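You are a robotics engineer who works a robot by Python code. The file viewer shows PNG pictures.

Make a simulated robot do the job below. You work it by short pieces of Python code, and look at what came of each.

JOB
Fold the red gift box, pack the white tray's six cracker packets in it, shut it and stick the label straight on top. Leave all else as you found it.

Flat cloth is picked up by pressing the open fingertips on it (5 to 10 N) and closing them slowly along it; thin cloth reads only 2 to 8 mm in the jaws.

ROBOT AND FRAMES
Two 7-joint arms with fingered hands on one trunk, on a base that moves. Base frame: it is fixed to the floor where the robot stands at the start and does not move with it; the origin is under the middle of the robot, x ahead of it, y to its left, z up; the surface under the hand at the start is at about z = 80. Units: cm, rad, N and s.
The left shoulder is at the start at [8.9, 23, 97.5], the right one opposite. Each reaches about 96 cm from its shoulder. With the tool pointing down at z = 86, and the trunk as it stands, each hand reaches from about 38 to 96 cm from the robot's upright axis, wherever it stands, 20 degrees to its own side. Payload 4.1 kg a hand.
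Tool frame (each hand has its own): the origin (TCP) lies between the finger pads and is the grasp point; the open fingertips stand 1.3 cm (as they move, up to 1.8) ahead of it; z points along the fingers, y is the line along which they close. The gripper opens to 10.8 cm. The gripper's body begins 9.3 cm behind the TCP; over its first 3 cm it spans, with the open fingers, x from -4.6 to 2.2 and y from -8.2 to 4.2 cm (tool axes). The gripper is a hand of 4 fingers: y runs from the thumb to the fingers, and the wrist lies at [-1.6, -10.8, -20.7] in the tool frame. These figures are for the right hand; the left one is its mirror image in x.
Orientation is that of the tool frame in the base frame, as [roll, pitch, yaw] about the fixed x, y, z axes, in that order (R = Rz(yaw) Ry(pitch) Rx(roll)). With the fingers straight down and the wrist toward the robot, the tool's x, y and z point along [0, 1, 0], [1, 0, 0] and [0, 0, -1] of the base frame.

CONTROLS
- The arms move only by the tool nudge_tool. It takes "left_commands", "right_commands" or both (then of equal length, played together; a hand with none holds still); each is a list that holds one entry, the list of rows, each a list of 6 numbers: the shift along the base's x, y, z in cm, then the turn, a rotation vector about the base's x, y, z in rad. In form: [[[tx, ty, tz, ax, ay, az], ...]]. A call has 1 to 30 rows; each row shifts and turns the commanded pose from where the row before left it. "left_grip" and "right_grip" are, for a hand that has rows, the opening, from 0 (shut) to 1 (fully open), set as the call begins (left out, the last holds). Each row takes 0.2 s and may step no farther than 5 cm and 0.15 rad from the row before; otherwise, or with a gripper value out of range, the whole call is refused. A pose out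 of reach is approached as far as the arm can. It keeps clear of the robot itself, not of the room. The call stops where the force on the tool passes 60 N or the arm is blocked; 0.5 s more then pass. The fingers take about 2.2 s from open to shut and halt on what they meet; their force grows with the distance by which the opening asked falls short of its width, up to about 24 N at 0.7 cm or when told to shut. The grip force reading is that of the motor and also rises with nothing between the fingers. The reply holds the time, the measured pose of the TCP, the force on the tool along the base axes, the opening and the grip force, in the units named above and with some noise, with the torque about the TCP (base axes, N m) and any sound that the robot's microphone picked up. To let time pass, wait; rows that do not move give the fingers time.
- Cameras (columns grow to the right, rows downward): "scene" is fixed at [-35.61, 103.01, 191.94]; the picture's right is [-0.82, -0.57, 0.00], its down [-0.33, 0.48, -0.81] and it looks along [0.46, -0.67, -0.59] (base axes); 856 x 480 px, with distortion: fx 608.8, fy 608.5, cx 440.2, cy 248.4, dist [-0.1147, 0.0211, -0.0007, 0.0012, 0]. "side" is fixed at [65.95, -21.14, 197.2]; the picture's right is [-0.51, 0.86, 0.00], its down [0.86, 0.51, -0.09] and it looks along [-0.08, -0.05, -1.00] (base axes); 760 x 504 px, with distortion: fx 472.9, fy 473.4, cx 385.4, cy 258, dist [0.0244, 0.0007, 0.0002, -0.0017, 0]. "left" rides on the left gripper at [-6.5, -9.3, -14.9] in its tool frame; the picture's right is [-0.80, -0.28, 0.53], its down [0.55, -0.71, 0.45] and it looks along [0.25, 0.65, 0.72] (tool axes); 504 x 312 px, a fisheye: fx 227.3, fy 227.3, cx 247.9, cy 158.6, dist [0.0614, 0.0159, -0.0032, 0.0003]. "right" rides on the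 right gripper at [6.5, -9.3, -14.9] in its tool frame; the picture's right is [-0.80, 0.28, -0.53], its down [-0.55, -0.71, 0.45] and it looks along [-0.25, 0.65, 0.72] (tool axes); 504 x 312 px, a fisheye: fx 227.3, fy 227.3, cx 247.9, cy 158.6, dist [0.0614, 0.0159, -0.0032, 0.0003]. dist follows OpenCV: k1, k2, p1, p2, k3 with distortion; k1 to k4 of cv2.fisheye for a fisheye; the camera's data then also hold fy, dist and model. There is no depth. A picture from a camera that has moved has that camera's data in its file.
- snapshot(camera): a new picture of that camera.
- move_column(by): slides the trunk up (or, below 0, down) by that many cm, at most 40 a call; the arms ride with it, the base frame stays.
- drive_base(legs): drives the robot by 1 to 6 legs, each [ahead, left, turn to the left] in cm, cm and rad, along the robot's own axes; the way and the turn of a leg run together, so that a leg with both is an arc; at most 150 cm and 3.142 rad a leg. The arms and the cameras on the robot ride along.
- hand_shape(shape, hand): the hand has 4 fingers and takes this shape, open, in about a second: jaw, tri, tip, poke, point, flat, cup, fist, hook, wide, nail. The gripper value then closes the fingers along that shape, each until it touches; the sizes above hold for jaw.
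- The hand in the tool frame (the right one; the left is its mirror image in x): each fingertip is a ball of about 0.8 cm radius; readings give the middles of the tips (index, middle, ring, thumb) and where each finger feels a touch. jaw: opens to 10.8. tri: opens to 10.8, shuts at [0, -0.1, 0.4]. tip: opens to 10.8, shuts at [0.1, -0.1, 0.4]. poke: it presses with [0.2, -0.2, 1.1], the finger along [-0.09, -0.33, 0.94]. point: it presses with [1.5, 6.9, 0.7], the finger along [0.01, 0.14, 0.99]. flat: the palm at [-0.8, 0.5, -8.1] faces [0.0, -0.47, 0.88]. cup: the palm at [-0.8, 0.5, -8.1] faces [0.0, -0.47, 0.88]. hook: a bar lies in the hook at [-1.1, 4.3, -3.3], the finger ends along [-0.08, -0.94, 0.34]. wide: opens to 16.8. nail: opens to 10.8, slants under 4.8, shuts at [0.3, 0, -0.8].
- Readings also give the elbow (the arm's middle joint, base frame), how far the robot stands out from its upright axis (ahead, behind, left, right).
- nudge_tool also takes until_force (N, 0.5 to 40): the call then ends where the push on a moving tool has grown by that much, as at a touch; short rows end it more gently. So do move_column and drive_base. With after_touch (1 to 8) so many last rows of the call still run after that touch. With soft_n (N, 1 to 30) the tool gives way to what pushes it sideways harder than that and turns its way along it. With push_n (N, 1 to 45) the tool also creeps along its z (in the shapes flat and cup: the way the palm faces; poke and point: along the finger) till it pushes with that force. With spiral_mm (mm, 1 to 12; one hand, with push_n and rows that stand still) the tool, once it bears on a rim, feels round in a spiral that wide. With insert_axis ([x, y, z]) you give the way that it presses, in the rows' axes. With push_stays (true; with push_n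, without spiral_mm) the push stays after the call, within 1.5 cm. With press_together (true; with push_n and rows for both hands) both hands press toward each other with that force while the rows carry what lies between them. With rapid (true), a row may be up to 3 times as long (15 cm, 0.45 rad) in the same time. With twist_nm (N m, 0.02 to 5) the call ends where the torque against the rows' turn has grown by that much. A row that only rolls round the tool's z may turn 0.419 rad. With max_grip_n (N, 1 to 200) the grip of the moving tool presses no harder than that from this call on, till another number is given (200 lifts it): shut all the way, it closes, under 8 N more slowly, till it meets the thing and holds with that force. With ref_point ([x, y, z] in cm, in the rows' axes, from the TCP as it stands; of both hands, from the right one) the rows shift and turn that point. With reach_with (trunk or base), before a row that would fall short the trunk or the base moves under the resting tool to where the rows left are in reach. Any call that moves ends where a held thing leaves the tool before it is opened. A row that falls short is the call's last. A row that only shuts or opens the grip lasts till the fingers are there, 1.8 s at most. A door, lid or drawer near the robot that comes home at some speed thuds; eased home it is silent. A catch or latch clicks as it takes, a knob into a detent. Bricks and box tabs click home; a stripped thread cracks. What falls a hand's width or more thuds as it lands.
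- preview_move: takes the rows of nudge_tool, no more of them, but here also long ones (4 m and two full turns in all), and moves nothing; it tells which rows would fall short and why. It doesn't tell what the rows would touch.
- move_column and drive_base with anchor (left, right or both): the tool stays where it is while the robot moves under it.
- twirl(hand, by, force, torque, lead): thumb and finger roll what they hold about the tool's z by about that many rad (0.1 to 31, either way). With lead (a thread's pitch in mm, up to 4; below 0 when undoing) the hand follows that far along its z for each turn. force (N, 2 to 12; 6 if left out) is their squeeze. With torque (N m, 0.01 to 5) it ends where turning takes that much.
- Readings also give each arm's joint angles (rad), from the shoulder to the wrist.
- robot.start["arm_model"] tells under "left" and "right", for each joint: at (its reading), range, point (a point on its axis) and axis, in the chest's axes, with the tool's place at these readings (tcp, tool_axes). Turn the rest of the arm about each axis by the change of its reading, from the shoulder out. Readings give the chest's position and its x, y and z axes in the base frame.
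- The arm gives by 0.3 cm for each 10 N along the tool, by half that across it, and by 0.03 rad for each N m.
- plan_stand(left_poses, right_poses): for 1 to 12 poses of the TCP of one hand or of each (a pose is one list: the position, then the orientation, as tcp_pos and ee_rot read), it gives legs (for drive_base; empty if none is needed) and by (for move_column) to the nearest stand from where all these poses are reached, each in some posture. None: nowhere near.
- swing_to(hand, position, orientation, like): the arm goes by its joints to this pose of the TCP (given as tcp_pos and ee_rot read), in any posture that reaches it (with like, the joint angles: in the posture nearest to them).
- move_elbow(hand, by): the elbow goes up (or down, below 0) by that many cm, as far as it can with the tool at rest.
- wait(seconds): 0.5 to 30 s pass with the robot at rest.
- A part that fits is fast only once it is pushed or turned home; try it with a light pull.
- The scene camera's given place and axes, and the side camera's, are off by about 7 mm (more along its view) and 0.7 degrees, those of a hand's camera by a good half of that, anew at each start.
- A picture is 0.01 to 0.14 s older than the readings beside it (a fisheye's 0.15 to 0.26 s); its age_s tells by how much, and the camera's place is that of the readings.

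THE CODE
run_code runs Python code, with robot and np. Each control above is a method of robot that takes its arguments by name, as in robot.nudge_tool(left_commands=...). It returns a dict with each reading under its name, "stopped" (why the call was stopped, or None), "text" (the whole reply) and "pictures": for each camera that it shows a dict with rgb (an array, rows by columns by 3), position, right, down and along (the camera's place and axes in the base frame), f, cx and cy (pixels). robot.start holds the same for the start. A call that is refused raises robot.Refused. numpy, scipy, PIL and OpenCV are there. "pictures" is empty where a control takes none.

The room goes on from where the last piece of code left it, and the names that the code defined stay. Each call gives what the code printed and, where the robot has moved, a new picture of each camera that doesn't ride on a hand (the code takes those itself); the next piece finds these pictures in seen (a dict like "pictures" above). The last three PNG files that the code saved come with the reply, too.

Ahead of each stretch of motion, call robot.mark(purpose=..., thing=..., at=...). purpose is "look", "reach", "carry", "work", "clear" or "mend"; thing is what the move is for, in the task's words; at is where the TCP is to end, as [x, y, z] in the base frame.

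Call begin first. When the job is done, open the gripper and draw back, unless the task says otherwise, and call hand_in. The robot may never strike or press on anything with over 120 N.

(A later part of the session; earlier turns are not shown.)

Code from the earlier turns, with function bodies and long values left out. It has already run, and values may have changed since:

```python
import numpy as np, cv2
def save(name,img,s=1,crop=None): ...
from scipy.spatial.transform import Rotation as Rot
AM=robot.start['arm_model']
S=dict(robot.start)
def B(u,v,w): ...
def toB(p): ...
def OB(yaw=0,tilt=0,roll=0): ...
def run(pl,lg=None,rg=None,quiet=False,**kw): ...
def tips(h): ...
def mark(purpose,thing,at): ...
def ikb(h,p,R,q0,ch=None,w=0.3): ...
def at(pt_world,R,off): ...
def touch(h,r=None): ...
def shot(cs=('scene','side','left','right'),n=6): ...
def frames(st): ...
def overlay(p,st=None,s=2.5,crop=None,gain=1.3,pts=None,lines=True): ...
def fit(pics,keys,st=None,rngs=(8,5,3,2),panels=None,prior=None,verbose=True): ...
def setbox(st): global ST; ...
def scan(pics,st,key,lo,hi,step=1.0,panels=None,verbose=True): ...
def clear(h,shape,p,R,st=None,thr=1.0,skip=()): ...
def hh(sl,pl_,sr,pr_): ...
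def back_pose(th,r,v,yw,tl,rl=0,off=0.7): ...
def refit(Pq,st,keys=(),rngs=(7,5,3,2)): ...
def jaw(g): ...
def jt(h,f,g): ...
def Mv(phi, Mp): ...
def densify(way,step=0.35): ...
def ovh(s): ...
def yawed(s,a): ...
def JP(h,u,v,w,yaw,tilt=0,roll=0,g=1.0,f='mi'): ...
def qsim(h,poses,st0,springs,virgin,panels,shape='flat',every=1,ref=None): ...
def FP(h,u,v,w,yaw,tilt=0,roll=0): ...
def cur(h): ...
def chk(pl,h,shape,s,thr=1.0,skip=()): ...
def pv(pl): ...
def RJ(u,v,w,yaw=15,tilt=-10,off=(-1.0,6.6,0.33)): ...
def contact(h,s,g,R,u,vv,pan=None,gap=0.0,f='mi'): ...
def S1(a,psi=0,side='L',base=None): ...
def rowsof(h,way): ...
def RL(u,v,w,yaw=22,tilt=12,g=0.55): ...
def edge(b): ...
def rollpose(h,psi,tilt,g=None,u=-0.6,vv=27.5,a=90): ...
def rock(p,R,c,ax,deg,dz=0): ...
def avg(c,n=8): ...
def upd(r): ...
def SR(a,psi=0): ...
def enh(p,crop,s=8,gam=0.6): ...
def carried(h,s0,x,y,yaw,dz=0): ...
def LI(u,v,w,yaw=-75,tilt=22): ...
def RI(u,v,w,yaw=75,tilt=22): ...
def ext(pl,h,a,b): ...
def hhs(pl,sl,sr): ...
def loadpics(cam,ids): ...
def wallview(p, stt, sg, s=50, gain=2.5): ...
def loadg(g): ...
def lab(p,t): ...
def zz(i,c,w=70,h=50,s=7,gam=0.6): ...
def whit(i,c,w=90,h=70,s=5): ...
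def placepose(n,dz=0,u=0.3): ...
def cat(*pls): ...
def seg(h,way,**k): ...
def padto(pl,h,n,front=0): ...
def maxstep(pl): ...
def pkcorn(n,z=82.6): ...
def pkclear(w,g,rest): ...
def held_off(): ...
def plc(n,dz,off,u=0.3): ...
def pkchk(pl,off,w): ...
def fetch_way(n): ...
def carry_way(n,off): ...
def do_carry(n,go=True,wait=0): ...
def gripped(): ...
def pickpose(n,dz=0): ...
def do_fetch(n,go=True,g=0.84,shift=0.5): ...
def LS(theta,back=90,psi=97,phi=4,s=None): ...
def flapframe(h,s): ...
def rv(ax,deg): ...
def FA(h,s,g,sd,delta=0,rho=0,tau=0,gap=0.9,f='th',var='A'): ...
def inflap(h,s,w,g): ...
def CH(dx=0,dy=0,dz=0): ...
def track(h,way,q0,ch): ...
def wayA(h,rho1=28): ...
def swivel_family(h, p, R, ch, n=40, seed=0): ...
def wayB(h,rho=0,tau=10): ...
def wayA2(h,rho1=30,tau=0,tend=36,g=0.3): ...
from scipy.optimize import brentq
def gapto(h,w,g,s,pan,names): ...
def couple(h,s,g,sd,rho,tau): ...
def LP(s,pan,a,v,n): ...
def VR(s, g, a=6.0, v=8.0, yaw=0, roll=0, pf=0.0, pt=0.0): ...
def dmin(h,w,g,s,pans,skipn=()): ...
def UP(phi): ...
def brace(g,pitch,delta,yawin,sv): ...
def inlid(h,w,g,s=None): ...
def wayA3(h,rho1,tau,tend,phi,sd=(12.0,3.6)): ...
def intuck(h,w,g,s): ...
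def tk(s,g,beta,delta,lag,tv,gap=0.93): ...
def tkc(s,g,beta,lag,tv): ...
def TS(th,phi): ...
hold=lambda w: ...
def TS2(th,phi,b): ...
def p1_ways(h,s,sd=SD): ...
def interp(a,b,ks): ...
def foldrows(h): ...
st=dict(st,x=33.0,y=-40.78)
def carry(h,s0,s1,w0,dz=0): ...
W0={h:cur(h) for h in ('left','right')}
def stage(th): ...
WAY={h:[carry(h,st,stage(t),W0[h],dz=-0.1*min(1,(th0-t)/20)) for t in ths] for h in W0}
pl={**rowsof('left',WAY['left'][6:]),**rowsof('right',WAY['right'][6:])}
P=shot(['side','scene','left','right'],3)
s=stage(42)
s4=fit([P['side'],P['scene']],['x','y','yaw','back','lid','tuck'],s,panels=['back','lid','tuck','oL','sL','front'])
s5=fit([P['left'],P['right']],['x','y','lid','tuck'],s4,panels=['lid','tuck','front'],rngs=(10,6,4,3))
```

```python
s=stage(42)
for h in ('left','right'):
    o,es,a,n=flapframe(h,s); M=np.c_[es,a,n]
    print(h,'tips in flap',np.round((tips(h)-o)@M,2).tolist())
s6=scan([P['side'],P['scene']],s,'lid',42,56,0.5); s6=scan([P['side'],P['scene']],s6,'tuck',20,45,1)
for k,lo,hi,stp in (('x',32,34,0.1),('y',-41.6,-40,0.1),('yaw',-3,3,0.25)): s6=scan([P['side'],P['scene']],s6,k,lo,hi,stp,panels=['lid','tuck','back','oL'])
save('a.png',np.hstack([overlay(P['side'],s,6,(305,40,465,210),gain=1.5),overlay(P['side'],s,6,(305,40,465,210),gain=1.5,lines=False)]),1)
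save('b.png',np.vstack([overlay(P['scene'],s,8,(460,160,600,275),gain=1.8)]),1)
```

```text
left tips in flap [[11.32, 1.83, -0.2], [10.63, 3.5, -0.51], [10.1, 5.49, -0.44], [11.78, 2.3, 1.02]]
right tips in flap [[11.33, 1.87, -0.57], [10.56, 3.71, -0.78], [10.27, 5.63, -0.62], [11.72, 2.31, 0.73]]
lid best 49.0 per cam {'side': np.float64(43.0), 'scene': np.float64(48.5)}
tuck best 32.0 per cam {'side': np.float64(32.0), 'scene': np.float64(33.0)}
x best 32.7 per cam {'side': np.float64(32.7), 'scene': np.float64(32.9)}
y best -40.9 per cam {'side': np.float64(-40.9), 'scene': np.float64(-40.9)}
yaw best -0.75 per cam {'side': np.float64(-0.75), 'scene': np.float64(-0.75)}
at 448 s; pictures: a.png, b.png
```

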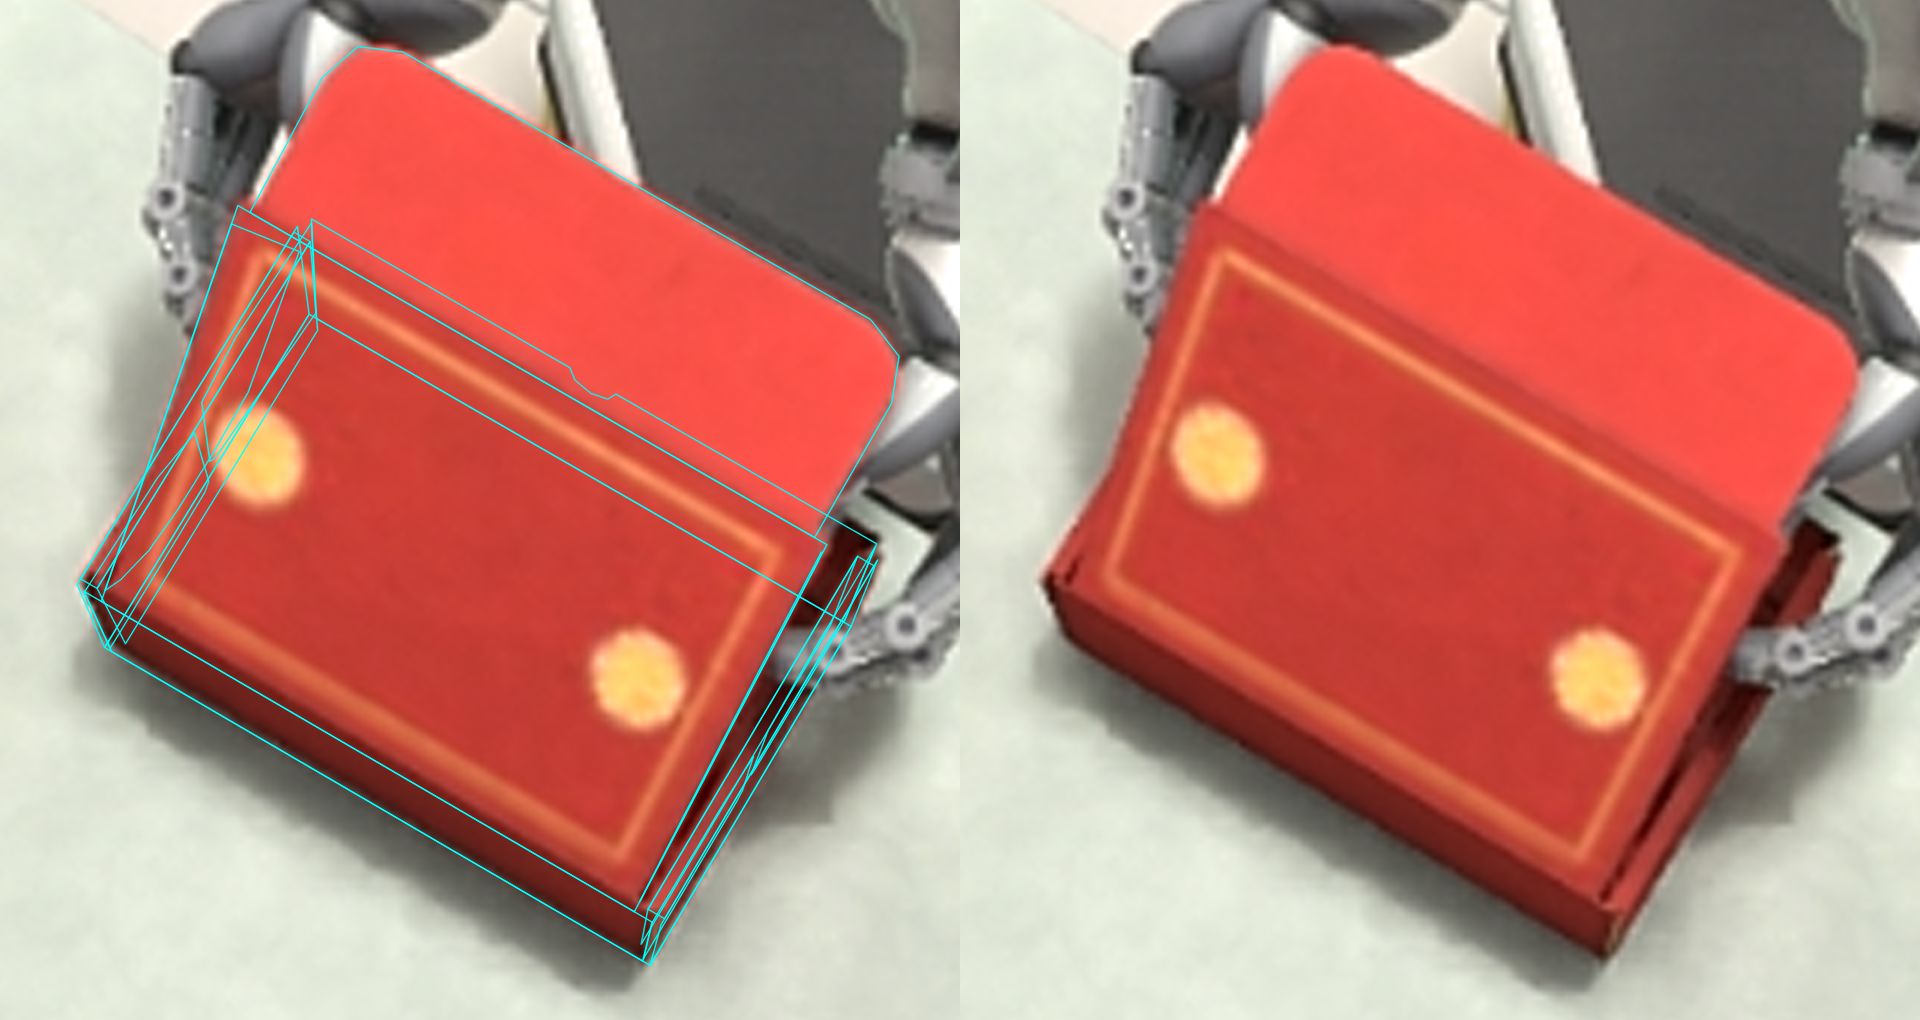

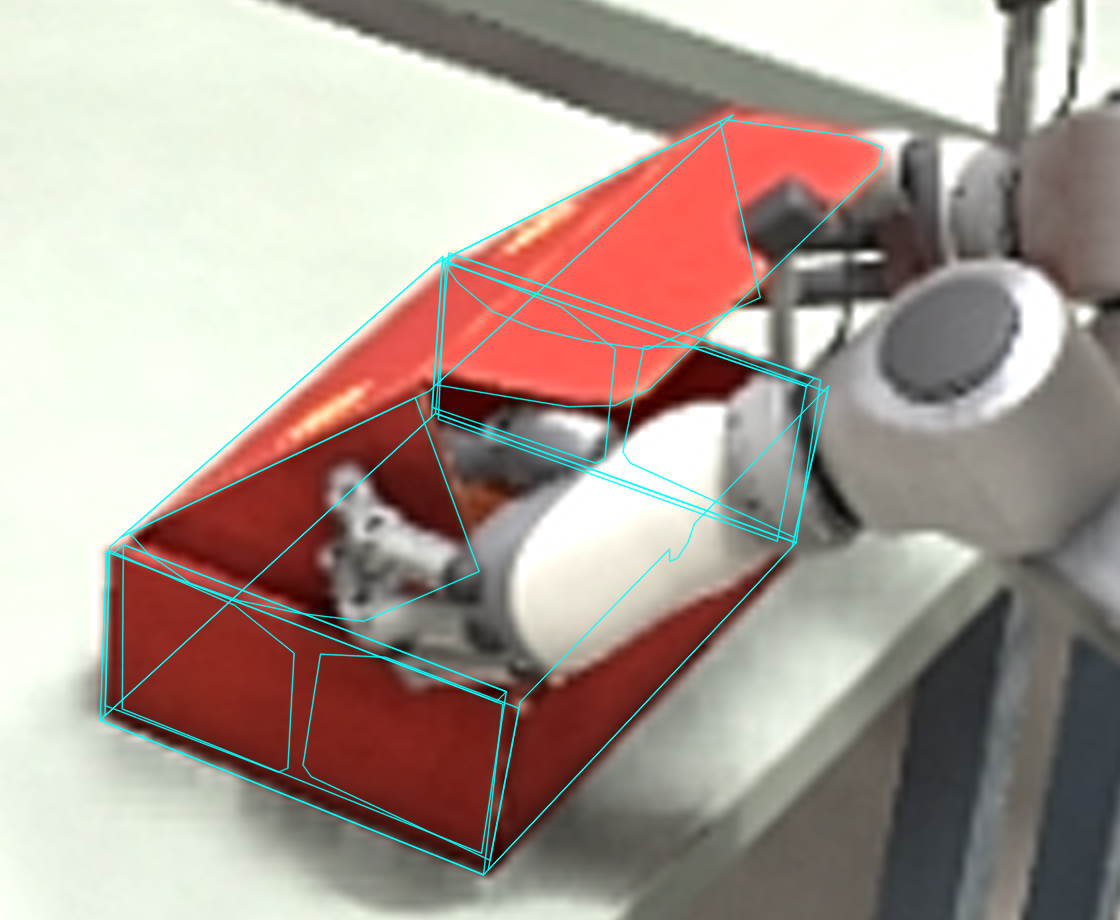

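```python
st=LS(42.3,back=89,psi=95,phi=32,s=dict(st,x=32.85,y=-40.85,yaw=-0.5)); setbox(st)
sR=dict(st,dR=85)
def outw(h,ds,da,dn,rot=0,s=None):
    o,es,a,n=flapframe(h,st); p,R=cur(h)
    return (p+ds*es+da*a-dn*n, R)
pans=['sR','oR','front','tuck','lid','dR']
for g in (0.25,0.35):
  for d in [(0,0,0),(0,0,0.6),(0.8,0.3,0.7),(2,0.8,0.9),(3.5,1.3,1.2),(5,1.8,2.2),(6,2,4),(6.5,2,7)]:
    w=outw('right',*d)
    print(g,d,toB(w[0]).round(1),clear('right',jaw(g),w[0],w[1],sR,0.9))
```

```text
0.25 (0, 0, 0) [ -1.5 -11.5  13.7] riT-dR -0.6, miT-dR -0.5, th0-tuck 0.4, ixT-dR 0.4
0.25 (0, 0, 0.6) [ -1.5 -12.1  13.6] riT-dR -0.6, miT-dR 0.1, th0-tuck 0.5
0.25 (0.8, 0.3, 0.7) [ -2.3 -12.2  13.9] riT-dR -0.5, miT-dR 0.2, th0-tuck 0.5
0.25 (2, 0.8, 0.9) [ -3.6 -12.4  14.4] riT-dR -0.4, miT-dR 0.3, th0-tuck 0.4
0.25 (3.5, 1.3, 1.2) [ -5.  -12.6  15. ] riT-dR -0.2, th0-tuck 0.2, miT-dR 0.5
0.25 (5, 1.8, 2.2) [ -6.5 -13.6  15.6] th1-tuck 0.5
0.25 (6, 2, 4) [ -7.5 -15.3  16. ] 
0.25 (6.5, 2, 7) [ -8.1 -18.3  16.1] 
0.35 (0, 0, 0) [ -1.5 -11.5  13.7] riT-dR -0.7, miT-dR -0.0, th0-tuck 0.4, ixT-dR 0.9
0.35 (0, 0, 0.6) [ -1.5 -12.1  13.6] riT-dR -0.1, th0-tuck 0.5, miT-dR 0.6
0.35 (0.8, 0.3, 0.7) [ -2.3 -12.2  13.9] riT-dR -0.1, th0-tuck 0.4, miT-dR 0.6
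0.35 (2, 0.8, 0.9) [ -3.6 -12.4  14.4] riT-dR 0.0, th0-tuck 0.3, miT-dR 0.7
0.35 (3.5, 1.3, 1.2) [ -5.  -12.6  15. ] th0-tuck 0.2, riT-dR 0.3
0.35 (5, 1.8, 2.2) [ -6.5 -13.6  15.6] th1-tuck 0.3
0.35 (6, 2, 4) [ -7.5 -15.3  16. ] 
0.35 (6.5, 2, 7) [ -8.1 -18.3  16.1]
at 448 s; pictures: none, as the robot has not moved
```

```python
G2=0.72
sT=lambda th,ph: LS(th,back=89,psi=86,phi=ph,s=st)
for v,roll in ((-2,6),(-3,8)):
  print('v',v,'roll',roll); q=np.array([0.6,0.2,-0.2,1.3,0,-1.0,1.0])
  for th,ph in ((42,32),(41,55),(40,75),(39,92),(37,108),(30,108),(21,104)):
    s=sT(th,ph); w,tl,t=VR(s,G2,a=6,v=v,roll=roll)
    q,e,m,el=ikb('right',w[0],w[1],q,CH())
    print(th,ph,'tilt',round(tl),'t',round(t,1),toB(w[0]).round(1),q.round(2),round(e,2),round(m,2),hh(jaw(0.05),cur('left'),jaw(G2),w),clear('right',jaw(G2),w[0],w[1],s,0.5))
w,tl,t=VR(sT(42,32),G2,a=6,v=-2,roll=6)
print(np.degrees(Rot.from_matrix(w[1]@cur('right')[1].T).as_rotvec()).round())
```

```text
v -2 roll 6
42 32 tilt -30 t 3.1 [-2.6 -1.3 18.4] [ 1.19  0.48 -1.44  1.46  1.2  -1.17  1.28] 0.0 0.84 ('thT', 'ixT', 9.5) thT-tuck -0.0, miT-lid -0.0, ixT-lid 0.1, riT-lid 0.2
41 55 tilt -20 t 3.5 [-3.1 -1.2 17.6] [ 1.09  0.51 -1.42  1.61  0.88 -1.18  1.45] 0.0 0.83 ('camT', 'camT', 8.1) thT-tuck -0.0, miT-lid -0.0, ixT-lid 0.1, riT-lid 0.2
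40 75 tilt -8 t 4.3 [-3.6 -1.1 16.5] [ 0.92  0.49 -1.34  1.69  0.5  -1.25  1.53] 0.0 0.76 ('camT', 'camT', 4.7) thT-tuck -0.0, miT-lid -0.0, ixT-lid 0.1, riT-lid 0.2
39 92 tilt 6 t 5.5 [-3.8 -1.  15.3] [ 0.61  0.36 -1.11  1.68 -0.   -1.29  1.38] 0.0 0.72 ('camT', 'camT', 2.4) thT-tuck -0.0, miT-lid -0.0, riT-lid 0.1, ixT-lid 0.1
Traceback (most recent call last):
  File "code203", line 6, in <module>
    s=sT(th,ph); w,tl,t=VR(s,G2,a=6,v=v,roll=roll)
                        ~~^^^^^^^^^^^^^^^^^^^^^^^^
  File "code174", line 8, in VR
    th_=180-s['back']-s['lid']; tl=brentq(f,-th_-25,-th_+s['tuck']*0.9+8); w=at(P_,OB(yaw,tl,roll),mi)
                                   ~~~~~~^^^^^^^^^^^^^^^^^^^^^^^^^^^^^^^^
ValueError: f(a) and f(b) must have different signs
at 448 s; pictures: none, as the robot has not moved
```

```python
def VT(s,g,t=4.3,v=-1.0,yaw=0,roll=6,gap=0.05,pt=0.0):
    th=jt('right','th',g); P_=LP(s,'tuck',t,v,-0.93+pt); Rl,tl_=frames(s)['lid']
    def f(tl):
        w=at(P_,OB(yaw,tl,roll),th); return max(((w[0]+w[1]@jt('right',k,g)-tl_)@Rl)[2] for k in ('ix','mi','ri'))+0.87+gap
    th_=180-s['back']-s['lid']; tl=brentq(f,-th_-10,-th_+60); w=at(P_,OB(yaw,tl,roll),th)
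    return w,tl,32.75-((w[0]+w[1]@jt('right','mi',g)-tl_)@Rl)[0]
G2=0.62
SEQ=((42.3,32),(41,55),(40,75),(39,92),(37,108),(30,108),(22,104))
q=np.array([0.6,0.2,-0.2,1.3,0,-1.0,1.0]); RW=[]
for th,ph in SEQ:
    s=sT(th,ph); w,tl,a=VT(s,G2); RW.append(w)
    q,e,m,el=ikb('right',w[0],w[1],q,CH())
    print(th,ph,'tilt',round(tl),'a',round(a,1),toB(w[0]).round(1),q.round(2),round(e,2),round(m,2),hh(jaw(0.05),cur('left'),jaw(G2),w),clear('right',jaw(G2),w[0],w[1],s,0.4))
def BS(yaw,tilt,roll,g=0.1,v=1.0,w=6.2,gap=0.1):
    R=OB(yaw,tilt,roll); T={k:R@jt('left',k,g) for k in ('ix','mi','ri','th')}
    k=min(T,key=lambda k:T[k][0]); return at(B(8.37+0.12+0.88+gap,v,w),R,jt('left',k,g)),k
res=[]
for yaw in (90,60,30,0,-30,-60,-90):
  for tilt in (-30,-15,0,15,30,45):
    for roll in (-45,-30,-15,0,15):
        w,k=BS(yaw,tilt,roll)
        d=dmin('left',w,0.1,sT(42,32),['back','lid','dL','oL','sL'],skipn=(k+'T',))
        if d[0]<0.12: continue
        dh=min(hh(jaw(0.1),w,jaw(G2),x)[2] for x in RW)
        if dh<2.5: continue
        best=min((ikb('left',w[0],w[1],q0,CH()) for q0 in ([0.8,0.2,-0.5,1.0,0.3,-1.2,1.5],[0.8,0.3,0,1.0,-0.3,-1.0,-0.3])),key=lambda o:o[1])
        rot=np.degrees(Rot.from_matrix(w[1]@cur('left')[1].T).magnitude())
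        res.append((round(best[1],1),round(rot),yaw,tilt,roll,k,d,dh,best[0].round(2).tolist(),round(best[2],2)))
res.sort(key=lambda r:(r[0],r[1]))
for r_ in res[:25]: print(r_)
```

```text
42.3 32 tilt -24 a 3.8 [-3.9 -0.5 19.3] [ 1.15  0.51 -1.43  1.61  1.02 -1.2   1.43] 0.0 0.81 ('th2', 'ixT', 8.7) thT-tuck -0.0, miT-lid 0.0, ixT-lid 0.2, riT-lid 0.3
41 55 tilt -11 a 4.0 [-4.3 -0.5 18.1] [ 1.01  0.51 -1.4   1.72  0.62 -1.25  1.57] 0.0 0.76 ('camT', 'camT', 5.7) thT-tuck -0.0, miT-lid 0.0, ixT-lid 0.2, riT-lid 0.2
40 75 tilt -3 a 4.7 [-4.1 -0.6 17. ] [ 0.85  0.47 -1.3   1.73  0.33 -1.3   1.54] 0.0 0.7 ('camT', 'camT', 3.6) thT-tuck -0.0, miT-lid 0.0, ixT-lid 0.2, riT-lid 0.2
39 92 tilt 2 a 5.6 [-3.6 -0.6 15.9] [ 0.72  0.4  -1.2   1.69  0.15 -1.3   1.46] 0.0 0.71 ('camT', 'camT', 2.5) thT-tuck -0.0, miT-lid 0.0, ixT-lid 0.2, riT-lid 0.2
37 108 tilt 5 a 6.8 [-2.9 -0.7 14.7] [ 0.65  0.36 -1.14  1.64  0.05 -1.26  1.4 ] 0.0 0.74 ('camT', 'camT', 2.0) thT-tuck -0.0, miT-lid 0.0, riT-lid 0.2, ixT-lid 0.2
30 108 tilt 12 a 6.7 [-3.6 -0.7 13.3] [ 0.5   0.29 -1.06  1.6  -0.21 -1.19  1.36] 0.0 0.69 ('wristT', 'camT', 0.5) thT-tuck -0.0, miT-lid 0.0, riT-lid 0.2, ixT-lid 0.2
22 104 tilt 20 a 6.4 [-4.6 -0.8 11.7] [ 0.39  0.25 -1.04  1.53 -0.49 -1.08  1.44] 0.0 0.65 ('wristT', 'camT', -2.5) thT-tuck -0.0, miT-lid 0.0, riT-lid 0.2, ixT-lid 0.2
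(np.float64(3.3), 81, 60, -30, 0, 'ri', (0.64, 'ri2', 'back'), 2.6, [1.22, -0.03, -1.75, 0.37, 1.56, -0.96, 1.79], np.float64(0.33))
(np.float64(5.7), 148, -30, -30, -15, 'th', (0.16, 'th2', 'back'), 3.2, [1.15, 0.05, -1.32, 0.37, 1.58, -0.85, -0.06], np.float64(0.33))
(np.float64(5.8), 112, 30, -30, 15, 'th', (0.16, 'th2', 'back'), 5.2, [1.22, -0.04, -1.88, 0.37, 1.56, -1.02, 1.31], np.float64(0.33))
(np.float64(6.1), 153, -60, 0, -30, 'th', (0.15, 'th2', 'back'), 7.2, [1.04, 0.11, -0.68, 0.37, 1.58, -0.94, -0.84], np.float64(0.33))
(np.float64(6.6), 130, -30, -15, -45, 'th', (0.16, 'th2', 'back'), 8.9, [1.01, 0.13, -0.63, 0.37, 1.58, -0.9, -0.4], np.float64(0.33))
(np.float64(6.7), 93, 60, -15, 15, 'ri', (0.73, 'ri2', 'back'), 4.7, [1.24, -0.12, -2.01, 0.37, 1.55, -1.1, 1.91], np.float64(0.29))
(np.float64(6.7), 176, -90, 0, -15, 'ix', (0.36, 'ix2', 'back'), 7.9, [1.09, 0.11, -0.83, 0.37, 1.58, -1.06, -1.33], np.float64(0.33))
(np.float64(6.8), 95, 60, 0, 15, 'ri', (0.66, 'ri2', 'back'), 4.3, [1.24, -0.19, -2.28, 0.37, 1.55, -1.12, 2.03], np.float64(0.21))
(np.float64(7.0), 166, -90, -15, -15, 'ix', (0.31, 'ix2', 'back'), 6.7, [1.15, 0.07, -1.1, 0.37, 1.58, -1.05, -1.19], np.float64(0.33))
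(np.float64(7.0), 174, -90, 15, -15, 'ix', (0.4, 'ix2', 'back'), 8.3, [1.02, 0.13, -0.54, 0.36, 1.58, -1.09, -1.47], np.float64(0.33))
(np.float64(7.2), 80, 90, -30, 15, 'ri', (0.19, 'ri2', 'back'), 8.2, [1.21, 0.0, -1.59, 0.37, 1.57, -1.15, 2.2], np.float64(0.33))
(np.float64(7.2), 93, 60, -30, 15, 'ri', (0.75, 'ri2', 'back'), 7.2, [1.23, -0.04, -1.75, 0.37, 1.56, -1.1, 1.79], np.float64(0.33))
(np.float64(7.5), 144, -30, -30, -30, 'th', (0.28, 'th2', 'back'), 6.5, [1.1, 0.09, -1.03, 0.37, 1.58, -0.92, -0.22], np.float64(0.33))
(np.float64(7.8), 157, -90, -30, -15, 'ix', (0.24, 'ix2', 'back'), 3.8, [1.2, 0.01, -1.36, 0.37, 1.57, -1.06, -1.06], np.float64(0.33))
(np.float64(7.8), 165, -90, 30, -15, 'ix', (0.41, 'ix2', 'back'), 8.6, [0.95, 0.14, -0.27, 0.36, 1.58, -1.13, -1.59], np.float64(0.33))
(np.float64(8.0), 163, -60, -15, -30, 'th', (0.31, 'th2', 'back'), 6.4, [1.1, 0.08, -0.92, 0.37, 1.58, -0.99, -0.72], np.float64(0.33))
(np.float64(8.4), 82, 90, -15, 15, 'ri', (0.25, 'ri2', 'back'), 7.4, [1.24, -0.06, -1.81, 0.37, 1.56, -1.2, 2.29], np.float64(0.33))
(np.float64(9.0), 148, -60, 0, -45, 'th', (0.31, 'th2', 'back'), 9.9, [1.02, 0.12, -0.55, 0.36, 1.58, -1.04, -0.77], np.float64(0.33))
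(np.float64(9.0), 156, -90, 45, -15, 'ix', (0.4, 'ix2', 'back'), 8.9, [0.88, 0.13, -0.0, 0.36, 1.57, -1.19, -1.69], np.float64(0.33))
(np.float64(9.4), 148, -90, 45, -30, 'th', (0.15, 'th2', 'back'), 8.9, [0.91, 0.12, -0.01, 0.36, 1.57, -1.19, -1.41], np.float64(0.33))
(np.float64(9.6), 141, -30, -30, -45, 'th', (0.39, 'th2', 'back'), 9.9, [1.05, 0.12, -0.77, 0.37, 1.58, -1.0, -0.33], np.float64(0.33))
(np.float64(9.7), 173, -60, -30, -30, 'ix', (0.2, 'thT', 'back'), 8.1, [1.15, 0.09, -1.09, 0.37, 1.58, -1.09, -0.67], np.float64(0.33))
(np.float64(9.9), 87, 90, 0, 15, 'ri', (0.31, 'ri2', 'back'), 7.2, [1.25, -0.13, -2.02, 0.37, 1.56, -1.25, 2.35], np.float64(0.27))
(np.float64(9.9), 158, -90, 30, -30, 'ix', (0.22, 'thT', 'back'), 9.8, [0.95, 0.15, -0.28, 0.36, 1.58, -1.16, -1.36], np.float64(0.33))
(np.float64(9.9), 169, -90, 15, -30, 'ix', (0.55, 'thT', 'back'), 9.7, [1.02, 0.14, -0.54, 0.36, 1.58, -1.15, -1.28], np.float64(0.33))
at 448 s; pictures: none, as the robot has not moved
```

```python
for dx in (15,20):
  res=[]
  for yaw in (100,90,75,60,45):
    for tilt in (-45,-35,-25,-15):
      for roll in (-10,0,10,20):
        w,k=BS(yaw,tilt,roll)
        d=dmin('left',w,0.1,sT(42,32),['back','lid','dL','oL','sL'],skipn=(k+'T',))
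        if d[0]<0.15: continue
        dh=min(hh(jaw(0.1),w,jaw(G2),x)[2] for x in RW)
        if dh<4.5: continue
        best=ikb('left',w[0],w[1],[0.8,0.2,-0.9,1.0,0.6,-1.2,1.9],CH(dx))
        rot=np.degrees(Rot.from_matrix(w[1]@cur('left')[1].T).magnitude())
        res.append((round(float(best[1]),1),round(rot),yaw,tilt,roll,k,d,dh,best[0].round(2).tolist(),round(float(best[2]),2),best[3].round().tolist()))
  res.sort(key=lambda r:(r[0],r[1])); print('dx',dx)
  for r_ in res[:10]: print(r_)
  q=np.array([1.15,0.51,-1.43,1.61,1.02,-1.2,1.43])
  for w in RW:
    q,e,m,el=ikb('right',w[0],w[1],q,CH(dx)); print('  R',q.round(2),round(e,2),round(m,2),el.round())
```

```text
dx 15
(0.0, 75, 75, -45, 0, 'ri', (0.39, 'ri2', 'back'), 6.1, [0.83, 0.34, -1.11, 1.26, 1.01, -1.31, 2.28], 0.7, [[-11.0, -25.0, 141.0], [-9.0, -18.0, 142.0], [-0.0, -15.0, 135.0], [20.0, -12.0, 118.0], [28.0, -19.0, 114.0], [45.0, -34.0, 109.0], [45.0, -35.0, 104.0]])
(0.0, 76, 90, -25, 10, 'ri', (0.16, 'ri2', 'back'), 6.3, [1.07, 0.18, -1.43, 0.97, 1.24, -1.46, 2.59], 0.41, [[-11.0, -25.0, 141.0], [-9.0, -18.0, 142.0], [1.0, -18.0, 137.0], [25.0, -21.0, 123.0], [32.0, -27.0, 118.0], [48.0, -42.0, 110.0], [47.0, -41.0, 104.0]])
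(0.0, 78, 90, -15, 10, 'ri', (0.19, 'ri2', 'back'), 6.2, [1.12, 0.04, -1.54, 0.78, 1.25, -1.53, 2.57], 0.43, [[-11.0, -25.0, 141.0], [-9.0, -18.0, 142.0], [1.0, -20.0, 137.0], [24.0, -26.0, 124.0], [31.0, -32.0, 118.0], [47.0, -46.0, 109.0], [47.0, -44.0, 104.0]])
(0.0, 79, 60, -45, -10, 'ri', (0.66, 'ri2', 'back'), 5.2, [0.76, 0.37, -1.08, 1.36, 0.89, -1.22, 2.04], 0.77, [[-11.0, -25.0, 141.0], [-9.0, -18.0, 142.0], [-1.0, -15.0, 134.0], [18.0, -10.0, 116.0], [26.0, -18.0, 113.0], [43.0, -33.0, 109.0], [43.0, -34.0, 104.0]])
(0.0, 81, 75, -35, 10, 'ri', (0.43, 'ri2', 'back'), 6.9, [1.06, 0.24, -1.42, 1.03, 1.29, -1.35, 2.32], 0.64, [[-11.0, -25.0, 141.0], [-9.0, -18.0, 142.0], [1.0, -17.0, 137.0], [25.0, -18.0, 123.0], [32.0, -25.0, 118.0], [48.0, -40.0, 110.0], [47.0, -39.0, 104.0]])
(0.0, 81, 75, -25, 10, 'ri', (0.44, 'ri2', 'back'), 5.7, [1.09, 0.17, -1.49, 0.98, 1.22, -1.43, 2.39], 0.57, [[-11.0, -25.0, 141.0], [-9.0, -18.0, 142.0], [2.0, -18.0, 137.0], [25.0, -21.0, 124.0], [32.0, -28.0, 118.0], [47.0, -44.0, 110.0], [46.0, -42.0, 104.0]])
(0.0, 82, 75, -45, 10, 'ri', (0.42, 'ri2', 'back'), 8.7, [1.03, 0.29, -1.35, 1.03, 1.39, -1.27, 2.21], 0.7, [[-11.0, -25.0, 141.0], [-9.0, -18.0, 142.0], [1.0, -16.0, 136.0], [24.0, -16.0, 123.0], [32.0, -22.0, 118.0], [49.0, -36.0, 109.0], [48.0, -36.0, 104.0]])
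(0.0, 82, 75, -15, 10, 'ri', (0.44, 'ri2', 'back'), 4.7, [1.11, 0.07, -1.56, 0.89, 1.15, -1.51, 2.42], 0.47, [[-11.0, -25.0, 141.0], [-9.0, -18.0, 142.0], [1.0, -19.0, 137.0], [24.0, -25.0, 123.0], [31.0, -32.0, 118.0], [46.0, -47.0, 109.0], [45.0, -45.0, 104.0]])
(0.0, 84, 90, -35, 20, 'ri', (0.19, 'ri2', 'back'), 9.6, [1.12, 0.11, -1.43, 0.67, 1.55, -1.41, 2.3], 0.51, [[-11.0, -25.0, 141.0], [-9.0, -18.0, 142.0], [2.0, -19.0, 137.0], [25.0, -23.0, 124.0], [33.0, -28.0, 119.0], [52.0, -38.0, 108.0], [50.0, -38.0, 103.0]])
(0.0, 85, 60, -45, 0, 'ri', (0.69, 'ri2', 'back'), 6.7, [0.95, 0.35, -1.29, 1.2, 1.19, -1.22, 2.05], 0.75, [[-11.0, -25.0, 141.0], [-9.0, -18.0, 142.0], [1.0, -16.0, 136.0], [23.0, -13.0, 121.0], [30.0, -20.0, 117.0], [46.0, -35.0, 109.0], [46.0, -36.0, 104.0]])
  R [ 1.08  0.61 -1.55  2.09  0.8  -1.34  1.82] 0.0 0.42 [[-11. -58. 141.]
 [ -9. -65. 142.]
 [  1. -70. 138.]
 [ 24. -79. 128.]
 [ 25. -68. 125.]
 [ 27. -45. 122.]
 [ 29. -45. 117.]]
  R [ 0.9   0.57 -1.52  2.14  0.42 -1.5   1.84] 0.0 0.37 [[-11. -58. 141.]
 [ -9. -65. 142.]
 [ -0. -70. 136.]
 [ 21. -79. 122.]
 [ 21. -69. 119.]
 [ 22. -45. 120.]
 [ 24. -45. 115.]]
  R [ 0.42  0.35 -1.15  2.07 -0.04 -1.63  1.35] 0.0 0.38 [[-11. -58. 141.]
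 [-10. -66. 141.]
 [ -5. -69. 132.]
 [  7. -75. 108.]
 [ 10. -65. 108.]
 [ 19. -45. 118.]
 [ 22. -45. 113.]]
  R [ 0.19  0.19 -0.98  1.99 -0.29 -1.51  1.08] 0.0 0.5 [[-11. -58. 141.]
 [-10. -66. 141.]
 [ -8. -68. 130.]
 [ -2. -70. 104.]
 [  4. -61. 105.]
 [ 18. -45. 116.]
 [ 21. -45. 112.]]
  R [ 0.18  0.2  -0.99  1.95 -0.34 -1.44  1.11] 0.0 0.56 [[-11. -58. 141.]
 [-10. -66. 141.]
 [ -8. -68. 130.]
 [ -2. -70. 104.]
 [  4. -61. 104.]
 [ 17. -45. 114.]
 [ 21. -45. 110.]]
  R [ 0.09  0.2  -1.02  1.9  -0.53 -1.3   1.17] 0.0 0.61 [[-11. -58. 141.]
 [-11. -66. 141.]
 [-10. -68. 130.]
 [ -5. -71. 104.]
 [  0. -61. 103.]
 [ 14. -45. 111.]
 [ 19. -45. 107.]]
  R [ 0.02  0.22 -1.06  1.82 -0.77 -1.15  1.33] 0.0 0.63 [[-11. -58. 141.]
 [-11. -66. 141.]
 [-10. -68. 130.]
 [ -8. -72. 103.]
 [ -3. -62. 101.]
 [ 11. -45. 107.]
 [ 16. -44. 104.]]
dx 20
(0.0, 75, 75, -45, 0, 'ri', (0.39, 'ri2', 'back'), 6.1, [0.7, 0.37, -1.06, 1.47, 0.89, -1.4, 2.37], 0.61, [[-6.0, -25.0, 141.0], [-4.0, -18.0, 142.0], [3.0, -15.0, 134.0], [22.0, -10.0, 115.0], [29.0, -18.0, 112.0], [45.0, -34.0, 109.0], [45.0, -35.0, 104.0]])
(0.0, 76, 90, -25, 10, 'ri', (0.16, 'ri2', 'back'), 6.3, [0.98, 0.27, -1.39, 1.26, 1.14, -1.54, 2.75], 0.25, [[-6.0, -25.0, 141.0], [-4.0, -18.0, 142.0], [6.0, -17.0, 136.0], [28.0, -16.0, 121.0], [34.0, -24.0, 117.0], [48.0, -42.0, 110.0], [47.0, -41.0, 104.0]])
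(0.0, 78, 90, -15, 10, 'ri', (0.19, 'ri2', 'back'), 6.2, [1.1, 0.18, -1.58, 1.14, 1.25, -1.56, 2.8], 0.2, [[-6.0, -25.0, 141.0], [-4.0, -18.0, 142.0], [7.0, -18.0, 137.0], [30.0, -21.0, 124.0], [35.0, -29.0, 118.0], [47.0, -46.0, 109.0], [47.0, -44.0, 104.0]])
(0.0, 79, 60, -45, -10, 'ri', (0.66, 'ri2', 'back'), 5.2, [0.64, 0.4, -1.05, 1.55, 0.78, -1.3, 2.11], 0.71, [[-6.0, -25.0, 141.0], [-4.0, -18.0, 142.0], [3.0, -14.0, 133.0], [20.0, -8.0, 113.0], [27.0, -16.0, 111.0], [43.0, -33.0, 109.0], [43.0, -34.0, 104.0]])
(0.0, 81, 75, -35, 10, 'ri', (0.43, 'ri2', 'back'), 6.9, [0.98, 0.33, -1.4, 1.3, 1.2, -1.4, 2.48], 0.52, [[-6.0, -25.0, 141.0], [-4.0, -18.0, 142.0], [6.0, -16.0, 136.0], [29.0, -14.0, 122.0], [35.0, -22.0, 117.0], [48.0, -40.0, 110.0], [47.0, -39.0, 104.0]])
(0.0, 81, 75, -25, 10, 'ri', (0.44, 'ri2', 'back'), 5.7, [1.04, 0.26, -1.5, 1.27, 1.16, -1.48, 2.56], 0.44, [[-6.0, -25.0, 141.0], [-4.0, -18.0, 142.0], [6.0, -17.0, 137.0], [29.0, -17.0, 123.0], [35.0, -25.0, 118.0], [47.0, -44.0, 110.0], [46.0, -42.0, 104.0]])
(0.0, 82, 75, -45, 10, 'ri', (0.42, 'ri2', 'back'), 8.7, [0.94, 0.39, -1.32, 1.31, 1.27, -1.3, 2.38], 0.62, [[-6.0, -25.0, 141.0], [-4.0, -18.0, 142.0], [5.0, -15.0, 136.0], [28.0, -11.0, 121.0], [34.0, -19.0, 117.0], [49.0, -36.0, 109.0], [48.0, -36.0, 104.0]])
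(0.0, 82, 75, -15, 10, 'ri', (0.44, 'ri2', 'back'), 4.7, [1.1, 0.18, -1.6, 1.2, 1.15, -1.56, 2.62], 0.38, [[-6.0, -25.0, 141.0], [-4.0, -18.0, 142.0], [7.0, -18.0, 137.0], [30.0, -21.0, 123.0], [35.0, -29.0, 118.0], [46.0, -47.0, 109.0], [45.0, -45.0, 104.0]])
(0.0, 84, 90, -35, 20, 'ri', (0.19, 'ri2', 'back'), 9.6, [1.09, 0.29, -1.52, 1.11, 1.55, -1.35, 2.57], 0.44, [[-6.0, -25.0, 141.0], [-4.0, -18.0, 142.0], [7.0, -17.0, 137.0], [31.0, -16.0, 125.0], [37.0, -23.0, 119.0], [52.0, -38.0, 108.0], [50.0, -38.0, 103.0]])
(0.0, 85, 90, -25, 20, 'ri', (0.26, 'ri2', 'back'), 9.0, [1.15, 0.19, -1.62, 1.0, 1.56, -1.44, 2.58], 0.42, [[-6.0, -25.0, 141.0], [-4.0, -18.0, 142.0], [7.0, -18.0, 138.0], [31.0, -21.0, 125.0], [38.0, -28.0, 120.0], [52.0, -42.0, 108.0], [50.0, -41.0, 103.0]])
  R [ 1.05  0.6  -1.59  2.21  0.72 -1.41  1.93] 0.0 0.3 [[ -6. -58. 141.]
 [ -4. -65. 142.]
 [  6. -70. 138.]
 [ 28. -79. 127.]
 [ 28. -69. 124.]
 [ 27. -45. 122.]
 [ 29. -45. 117.]]
  R [ 0.83  0.55 -1.56  2.24  0.34 -1.61  1.89] 0.0 0.27 [[ -6. -58. 141.]
 [ -4. -65. 142.]
 [  4. -70. 136.]
 [ 24. -79. 120.]
 [ 23. -68. 117.]
 [ 22. -45. 120.]
 [ 24. -45. 115.]]
  R [ 0.2   0.25 -1.09  2.13 -0.23 -1.67  1.17] 0.01 0.34 [[ -6. -58. 141.]
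 [ -5. -66. 141.]
 [ -3. -68. 130.]
 [  4. -72. 105.]
 [  8. -62. 106.]
 [ 19. -45. 118.]
 [ 22. -45. 113.]]
  R [ 0.02  0.13 -0.98  2.07 -0.43 -1.51  0.98] 0.0 0.45 [[ -6. -58. 141.]
 [ -6. -66. 141.]
 [ -5. -67. 130.]
 [ -3. -68. 103.]
 [  3. -59. 104.]
 [ 18. -45. 116.]
 [ 21. -45. 112.]]
  R [ 0.02  0.15 -1.    2.03 -0.46 -1.44  1.03] 0.0 0.49 [[ -6. -58. 141.]
 [ -6. -66. 141.]
 [ -5. -67. 130.]
 [ -3. -69. 103.]
 [  3. -60. 104.]
 [ 17. -45. 114.]
 [ 21. -45. 110.]]
  R [-0.04  0.19 -1.05  1.97 -0.64 -1.29  1.14] 0.0 0.54 [[ -6. -58. 141.]
 [ -6. -66. 141.]
 [ -6. -68. 130.]
 [ -6. -70. 103.]
 [ -0. -61. 102.]
 [ 14. -45. 111.]
 [ 19. -45. 107.]]
  R [-0.1   0.23 -1.1   1.87 -0.88 -1.15  1.32] 0.0 0.63 [[ -6. -58. 141.]
 [ -6. -66. 141.]
 [ -7. -68. 130.]
 [ -8. -72. 103.]
 [ -3. -62. 101.]
 [ 11. -45. 107.]
 [ 16. -44. 104.]]
at 448 s; pictures: none, as the robot has not moved
```

```python
sR=dict(st,dR=85)
wo=[outw('right',*d) for d in [(0.1,0.1,0.5),(0.5,0.3,0.85),(2,1.0,1.2),(3.6,2.0,1.7),(5,2.7,3.2),(6,2.6,6)]]
for w in wo: print(toB(w[0]).round(1),clear('right',jaw(0.35),w[0],w[1],sR,0.7))
wT,_,_=VT(st,G2,gap=0.15,pt=-0.15)
print(np.degrees(Rot.from_matrix(wT[1]@cur('right')[1].T).as_rotvec()).round(), np.degrees(Rot.from_matrix(wT[1]@cur('right')[1].T).magnitude()))
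Rm=lambda k: interp(wo[-1],wT,[k])[0][1]
way=[wo[-1],(B(-8,-21,21),Rm(0.17)),(B(-7,-17,26.5),Rm(0.45)),(B(-5,-8,26.5),Rm(0.8)),(wT[0]+[0.6,-0.6,3.2],wT[1]),wT]
p1=rowsof('right',wo); p2=seg('right',way,step=3.5,rstep=0.13)
print(maxstep(p1),maxstep(p2))
Pq,Rq=p2['right']; q=S['right_joint angles']
for i in range(len(Pq)):
    w=(Pq[i],Rq[i].as_matrix()); q,e,m,el=ikb('right',w[0],w[1],q,CH())
    print(i,toB(w[0]).round(1),q.round(2),round(e,1),hh(jaw(0.05),cur('left'),jaw(G2),w),clear('right',jaw(G2),w[0],w[1],sR,2.0))
pv(cat(p1,p2))
```

```text
[ -1.7 -12.   13.6] riT-dR -0.2, miT-dR 0.5, th0-tuck 0.5
[ -2.1 -12.4  13.7] riT-dR 0.1, th0-tuck 0.6
[ -3.7 -12.6  14.2] riT-dR 0.3, th0-tuck 0.5
[ -5.6 -13.1  14.5] 
[ -7.2 -14.5  14.8] 
[ -8.  -17.3  15.4] 
[-55.  37. 103.] 122.09526198314936
{'right': (2.97, 0.0, 6)} {'right': (2.67, 0.124, 20)}
0 [ -8.  -17.3  15.4] [-0.17 -0.1  -0.39  1.71 -0.88 -0.82  2.73] 0.0 ('wristT', 'wristT', 13.4) 
1 [ -8.  -18.   16.2] [-0.17 -0.07 -0.38  1.76 -0.81 -0.84  2.64] 0.0 ('wristT', 'wristT', 14.7) 
2 [ -8.  -19.3  17.7] [-0.15 -0.02 -0.38  1.85 -0.67 -0.9   2.47] 0.0 ('wristT', 'wristT', 17.4) 
3 [ -8.  -20.6  19.7] [-0.13  0.06 -0.38  1.96 -0.5  -0.98  2.28] 0.0 ('wristT', 'wristT', 20.5) 
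4 [ -8.  -21.   21.3] [-0.09  0.12 -0.38  2.03 -0.37 -1.07  2.13] 0.0 ('wristT', 'th1', 22.6) 
5 [ -7.9 -20.6  22.8] [-0.05  0.17 -0.38  2.09 -0.25 -1.17  2.01] 0.0 ('wristT', 'th2', 22.4) 
6 [ -7.7 -19.9  24.3] [ 0.01  0.22 -0.39  2.14 -0.16 -1.27  1.91] 0.0 ('wristT', 'thT', 22.0) 
7 [ -7.5 -18.8  25.6] [ 0.07  0.27 -0.4   2.16 -0.06 -1.36  1.83] 0.0 ('wristT', 'thT', 21.3) 
8 [ -7.2 -17.7  26.3] [ 0.14  0.33 -0.44  2.17  0.03 -1.43  1.79] 0.0 ('wristT', 'thT', 20.6) 
9 [ -6.9 -16.6  26.5] [ 0.22  0.43 -0.5   2.17  0.14 -1.46  1.79] 0.0 ('wristT', 'thT', 19.9) 
10 [ -6.6 -15.4  26.5] [ 0.32  0.57 -0.62  2.16  0.26 -1.45  1.85] 0.0 ('wristT', 'thT', 19.1) 
11 [ -6.3 -14.   26.5] [ 0.46  0.69 -0.77  2.14  0.38 -1.41  1.91] 0.0 ('wristT', 'thT', 18.3) 
12 [ -6.  -12.5  26.5] [ 0.61  0.77 -0.92  2.12  0.5  -1.36  1.94] 0.0 ('wristT', 'thT', 17.4) 
13 [ -5.6 -10.9  26.5] [ 0.76  0.81 -1.06  2.08  0.61 -1.31  1.93] 0.0 ('wristT', 'thT', 16.5) 
14 [-5.3 -9.2 26.5] [ 0.91  0.82 -1.18  2.04  0.72 -1.27  1.88] 0.0 ('wristT', 'thT', 15.6) 
15 [-4.8 -7.4 26.5] [ 1.03  0.79 -1.28  1.98  0.83 -1.23  1.81] 0.0 ('wristT', 'thT', 14.8) 
16 [-4.2 -5.1 25.8] [ 1.13  0.73 -1.36  1.89  0.93 -1.2   1.72] 0.0 ('wrist1', 'thT', 13.7) 
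17 [-3.6 -2.8 24.6] [ 1.2   0.65 -1.42  1.78  1.02 -1.19  1.6 ] 0.0 ('wrist1', 'thT', 12.6) 
18 [-3.3 -1.2 22.9] [ 1.24  0.56 -1.46  1.66  1.09 -1.18  1.46] 0.0 ('th1', 'ixT', 10.7) 
19 [-3.7 -0.6 20.6] [ 1.2   0.53 -1.45  1.62  1.06 -1.18  1.44] 0.0 ('th2', 'ixT', 9.2) miT-lid 1.1, ixT-lid 1.3, thT-tuck 1.3, riT-lid 1.4
20 [-3.9 -0.5 19.5] [ 1.17  0.51 -1.45  1.61  1.03 -1.18  1.44] 0.0 ('th2', 'ixT', 8.7) thT-tuck 0.1, miT-lid 0.1, ixT-lid 0.3, riT-lid 0.4
26 rows: every row is in reach
right fingertips at the last pose, as now bent (base frame): [[29.4, -40.3, 99.0], [30.1, -42.1, 98.5], [30.5, -43.9, 98.5], [28.3, -41.1, 99.6]]
at 448 s; pictures: scene, side
```

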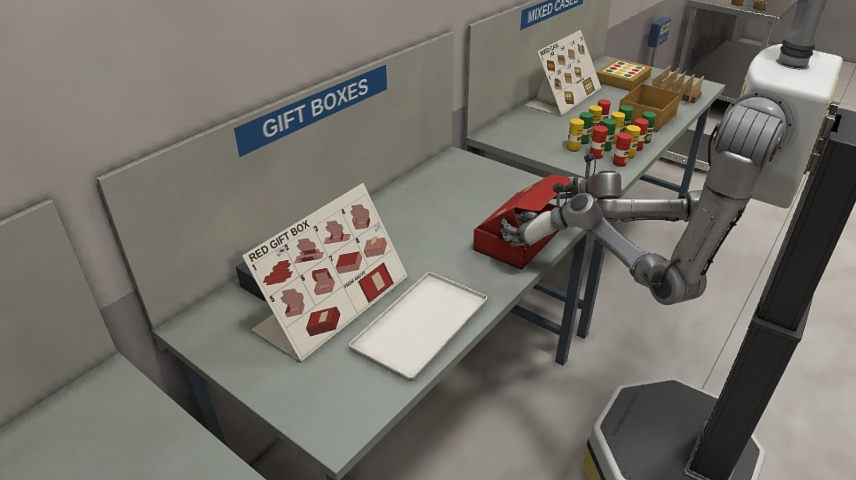

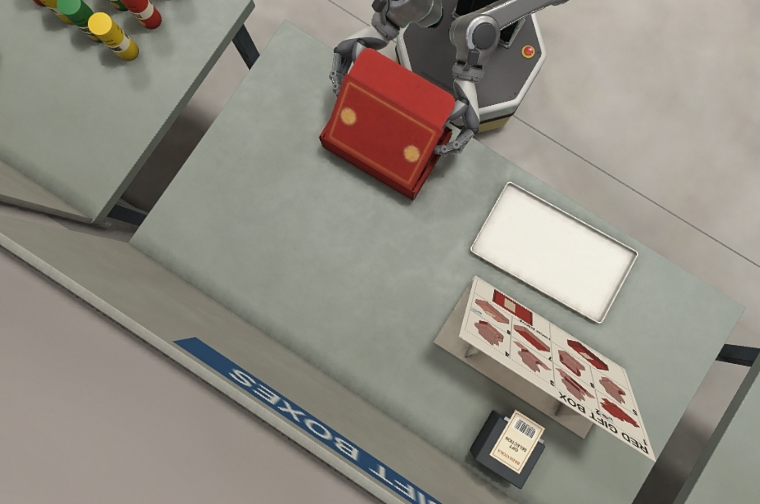

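```python
mark('clear','red gift box right dust flap',wo[-1][0])
p1=rowsof('right',[cur('right'),outw('right',0,0,0.1),outw('right',0,0,0.3)]+wo)
r=run(p1,rg=0.35)
print(S['left_ft_force'],S['left_wrist_torque'],touch('right'),S['left_tcp_pos'])
P=shot(['side','scene','right'],3)
save('a.png',np.hstack([overlay(P['side'],sR,4,(260,40,480,220)),overlay(P['scene'],sR,4,(420,100,620,280))]),1)
save('c.png',overlay(P['right'],sR,2.4,lines=False),1)
```

```text
t 451.6 stopped: None
  right [24.49, -58.01, 95.53] [-2.118, -0.965, -0.761] F [0.0, 0.0, -0.3] op 3.84 0.0 q [-0.112, 0.072, -0.543, 1.733, -0.843, -0.974, 2.906]
  | left_touch: [[-0.84, 0.09, 0.55], [1.29, 1.0, 0.88], [2.89, 1.31, 0.19], [-0.24, -0.21, 0.14]] | right joints allow a turn about the tool's z of: [1.222, -0.524]
[0.8, -0.8, 3.5] [0.23, -0.01, 0.12] None [31.35, -29.21, 93.85]
at 452 s; pictures: scene, side, a.png, c.png
```

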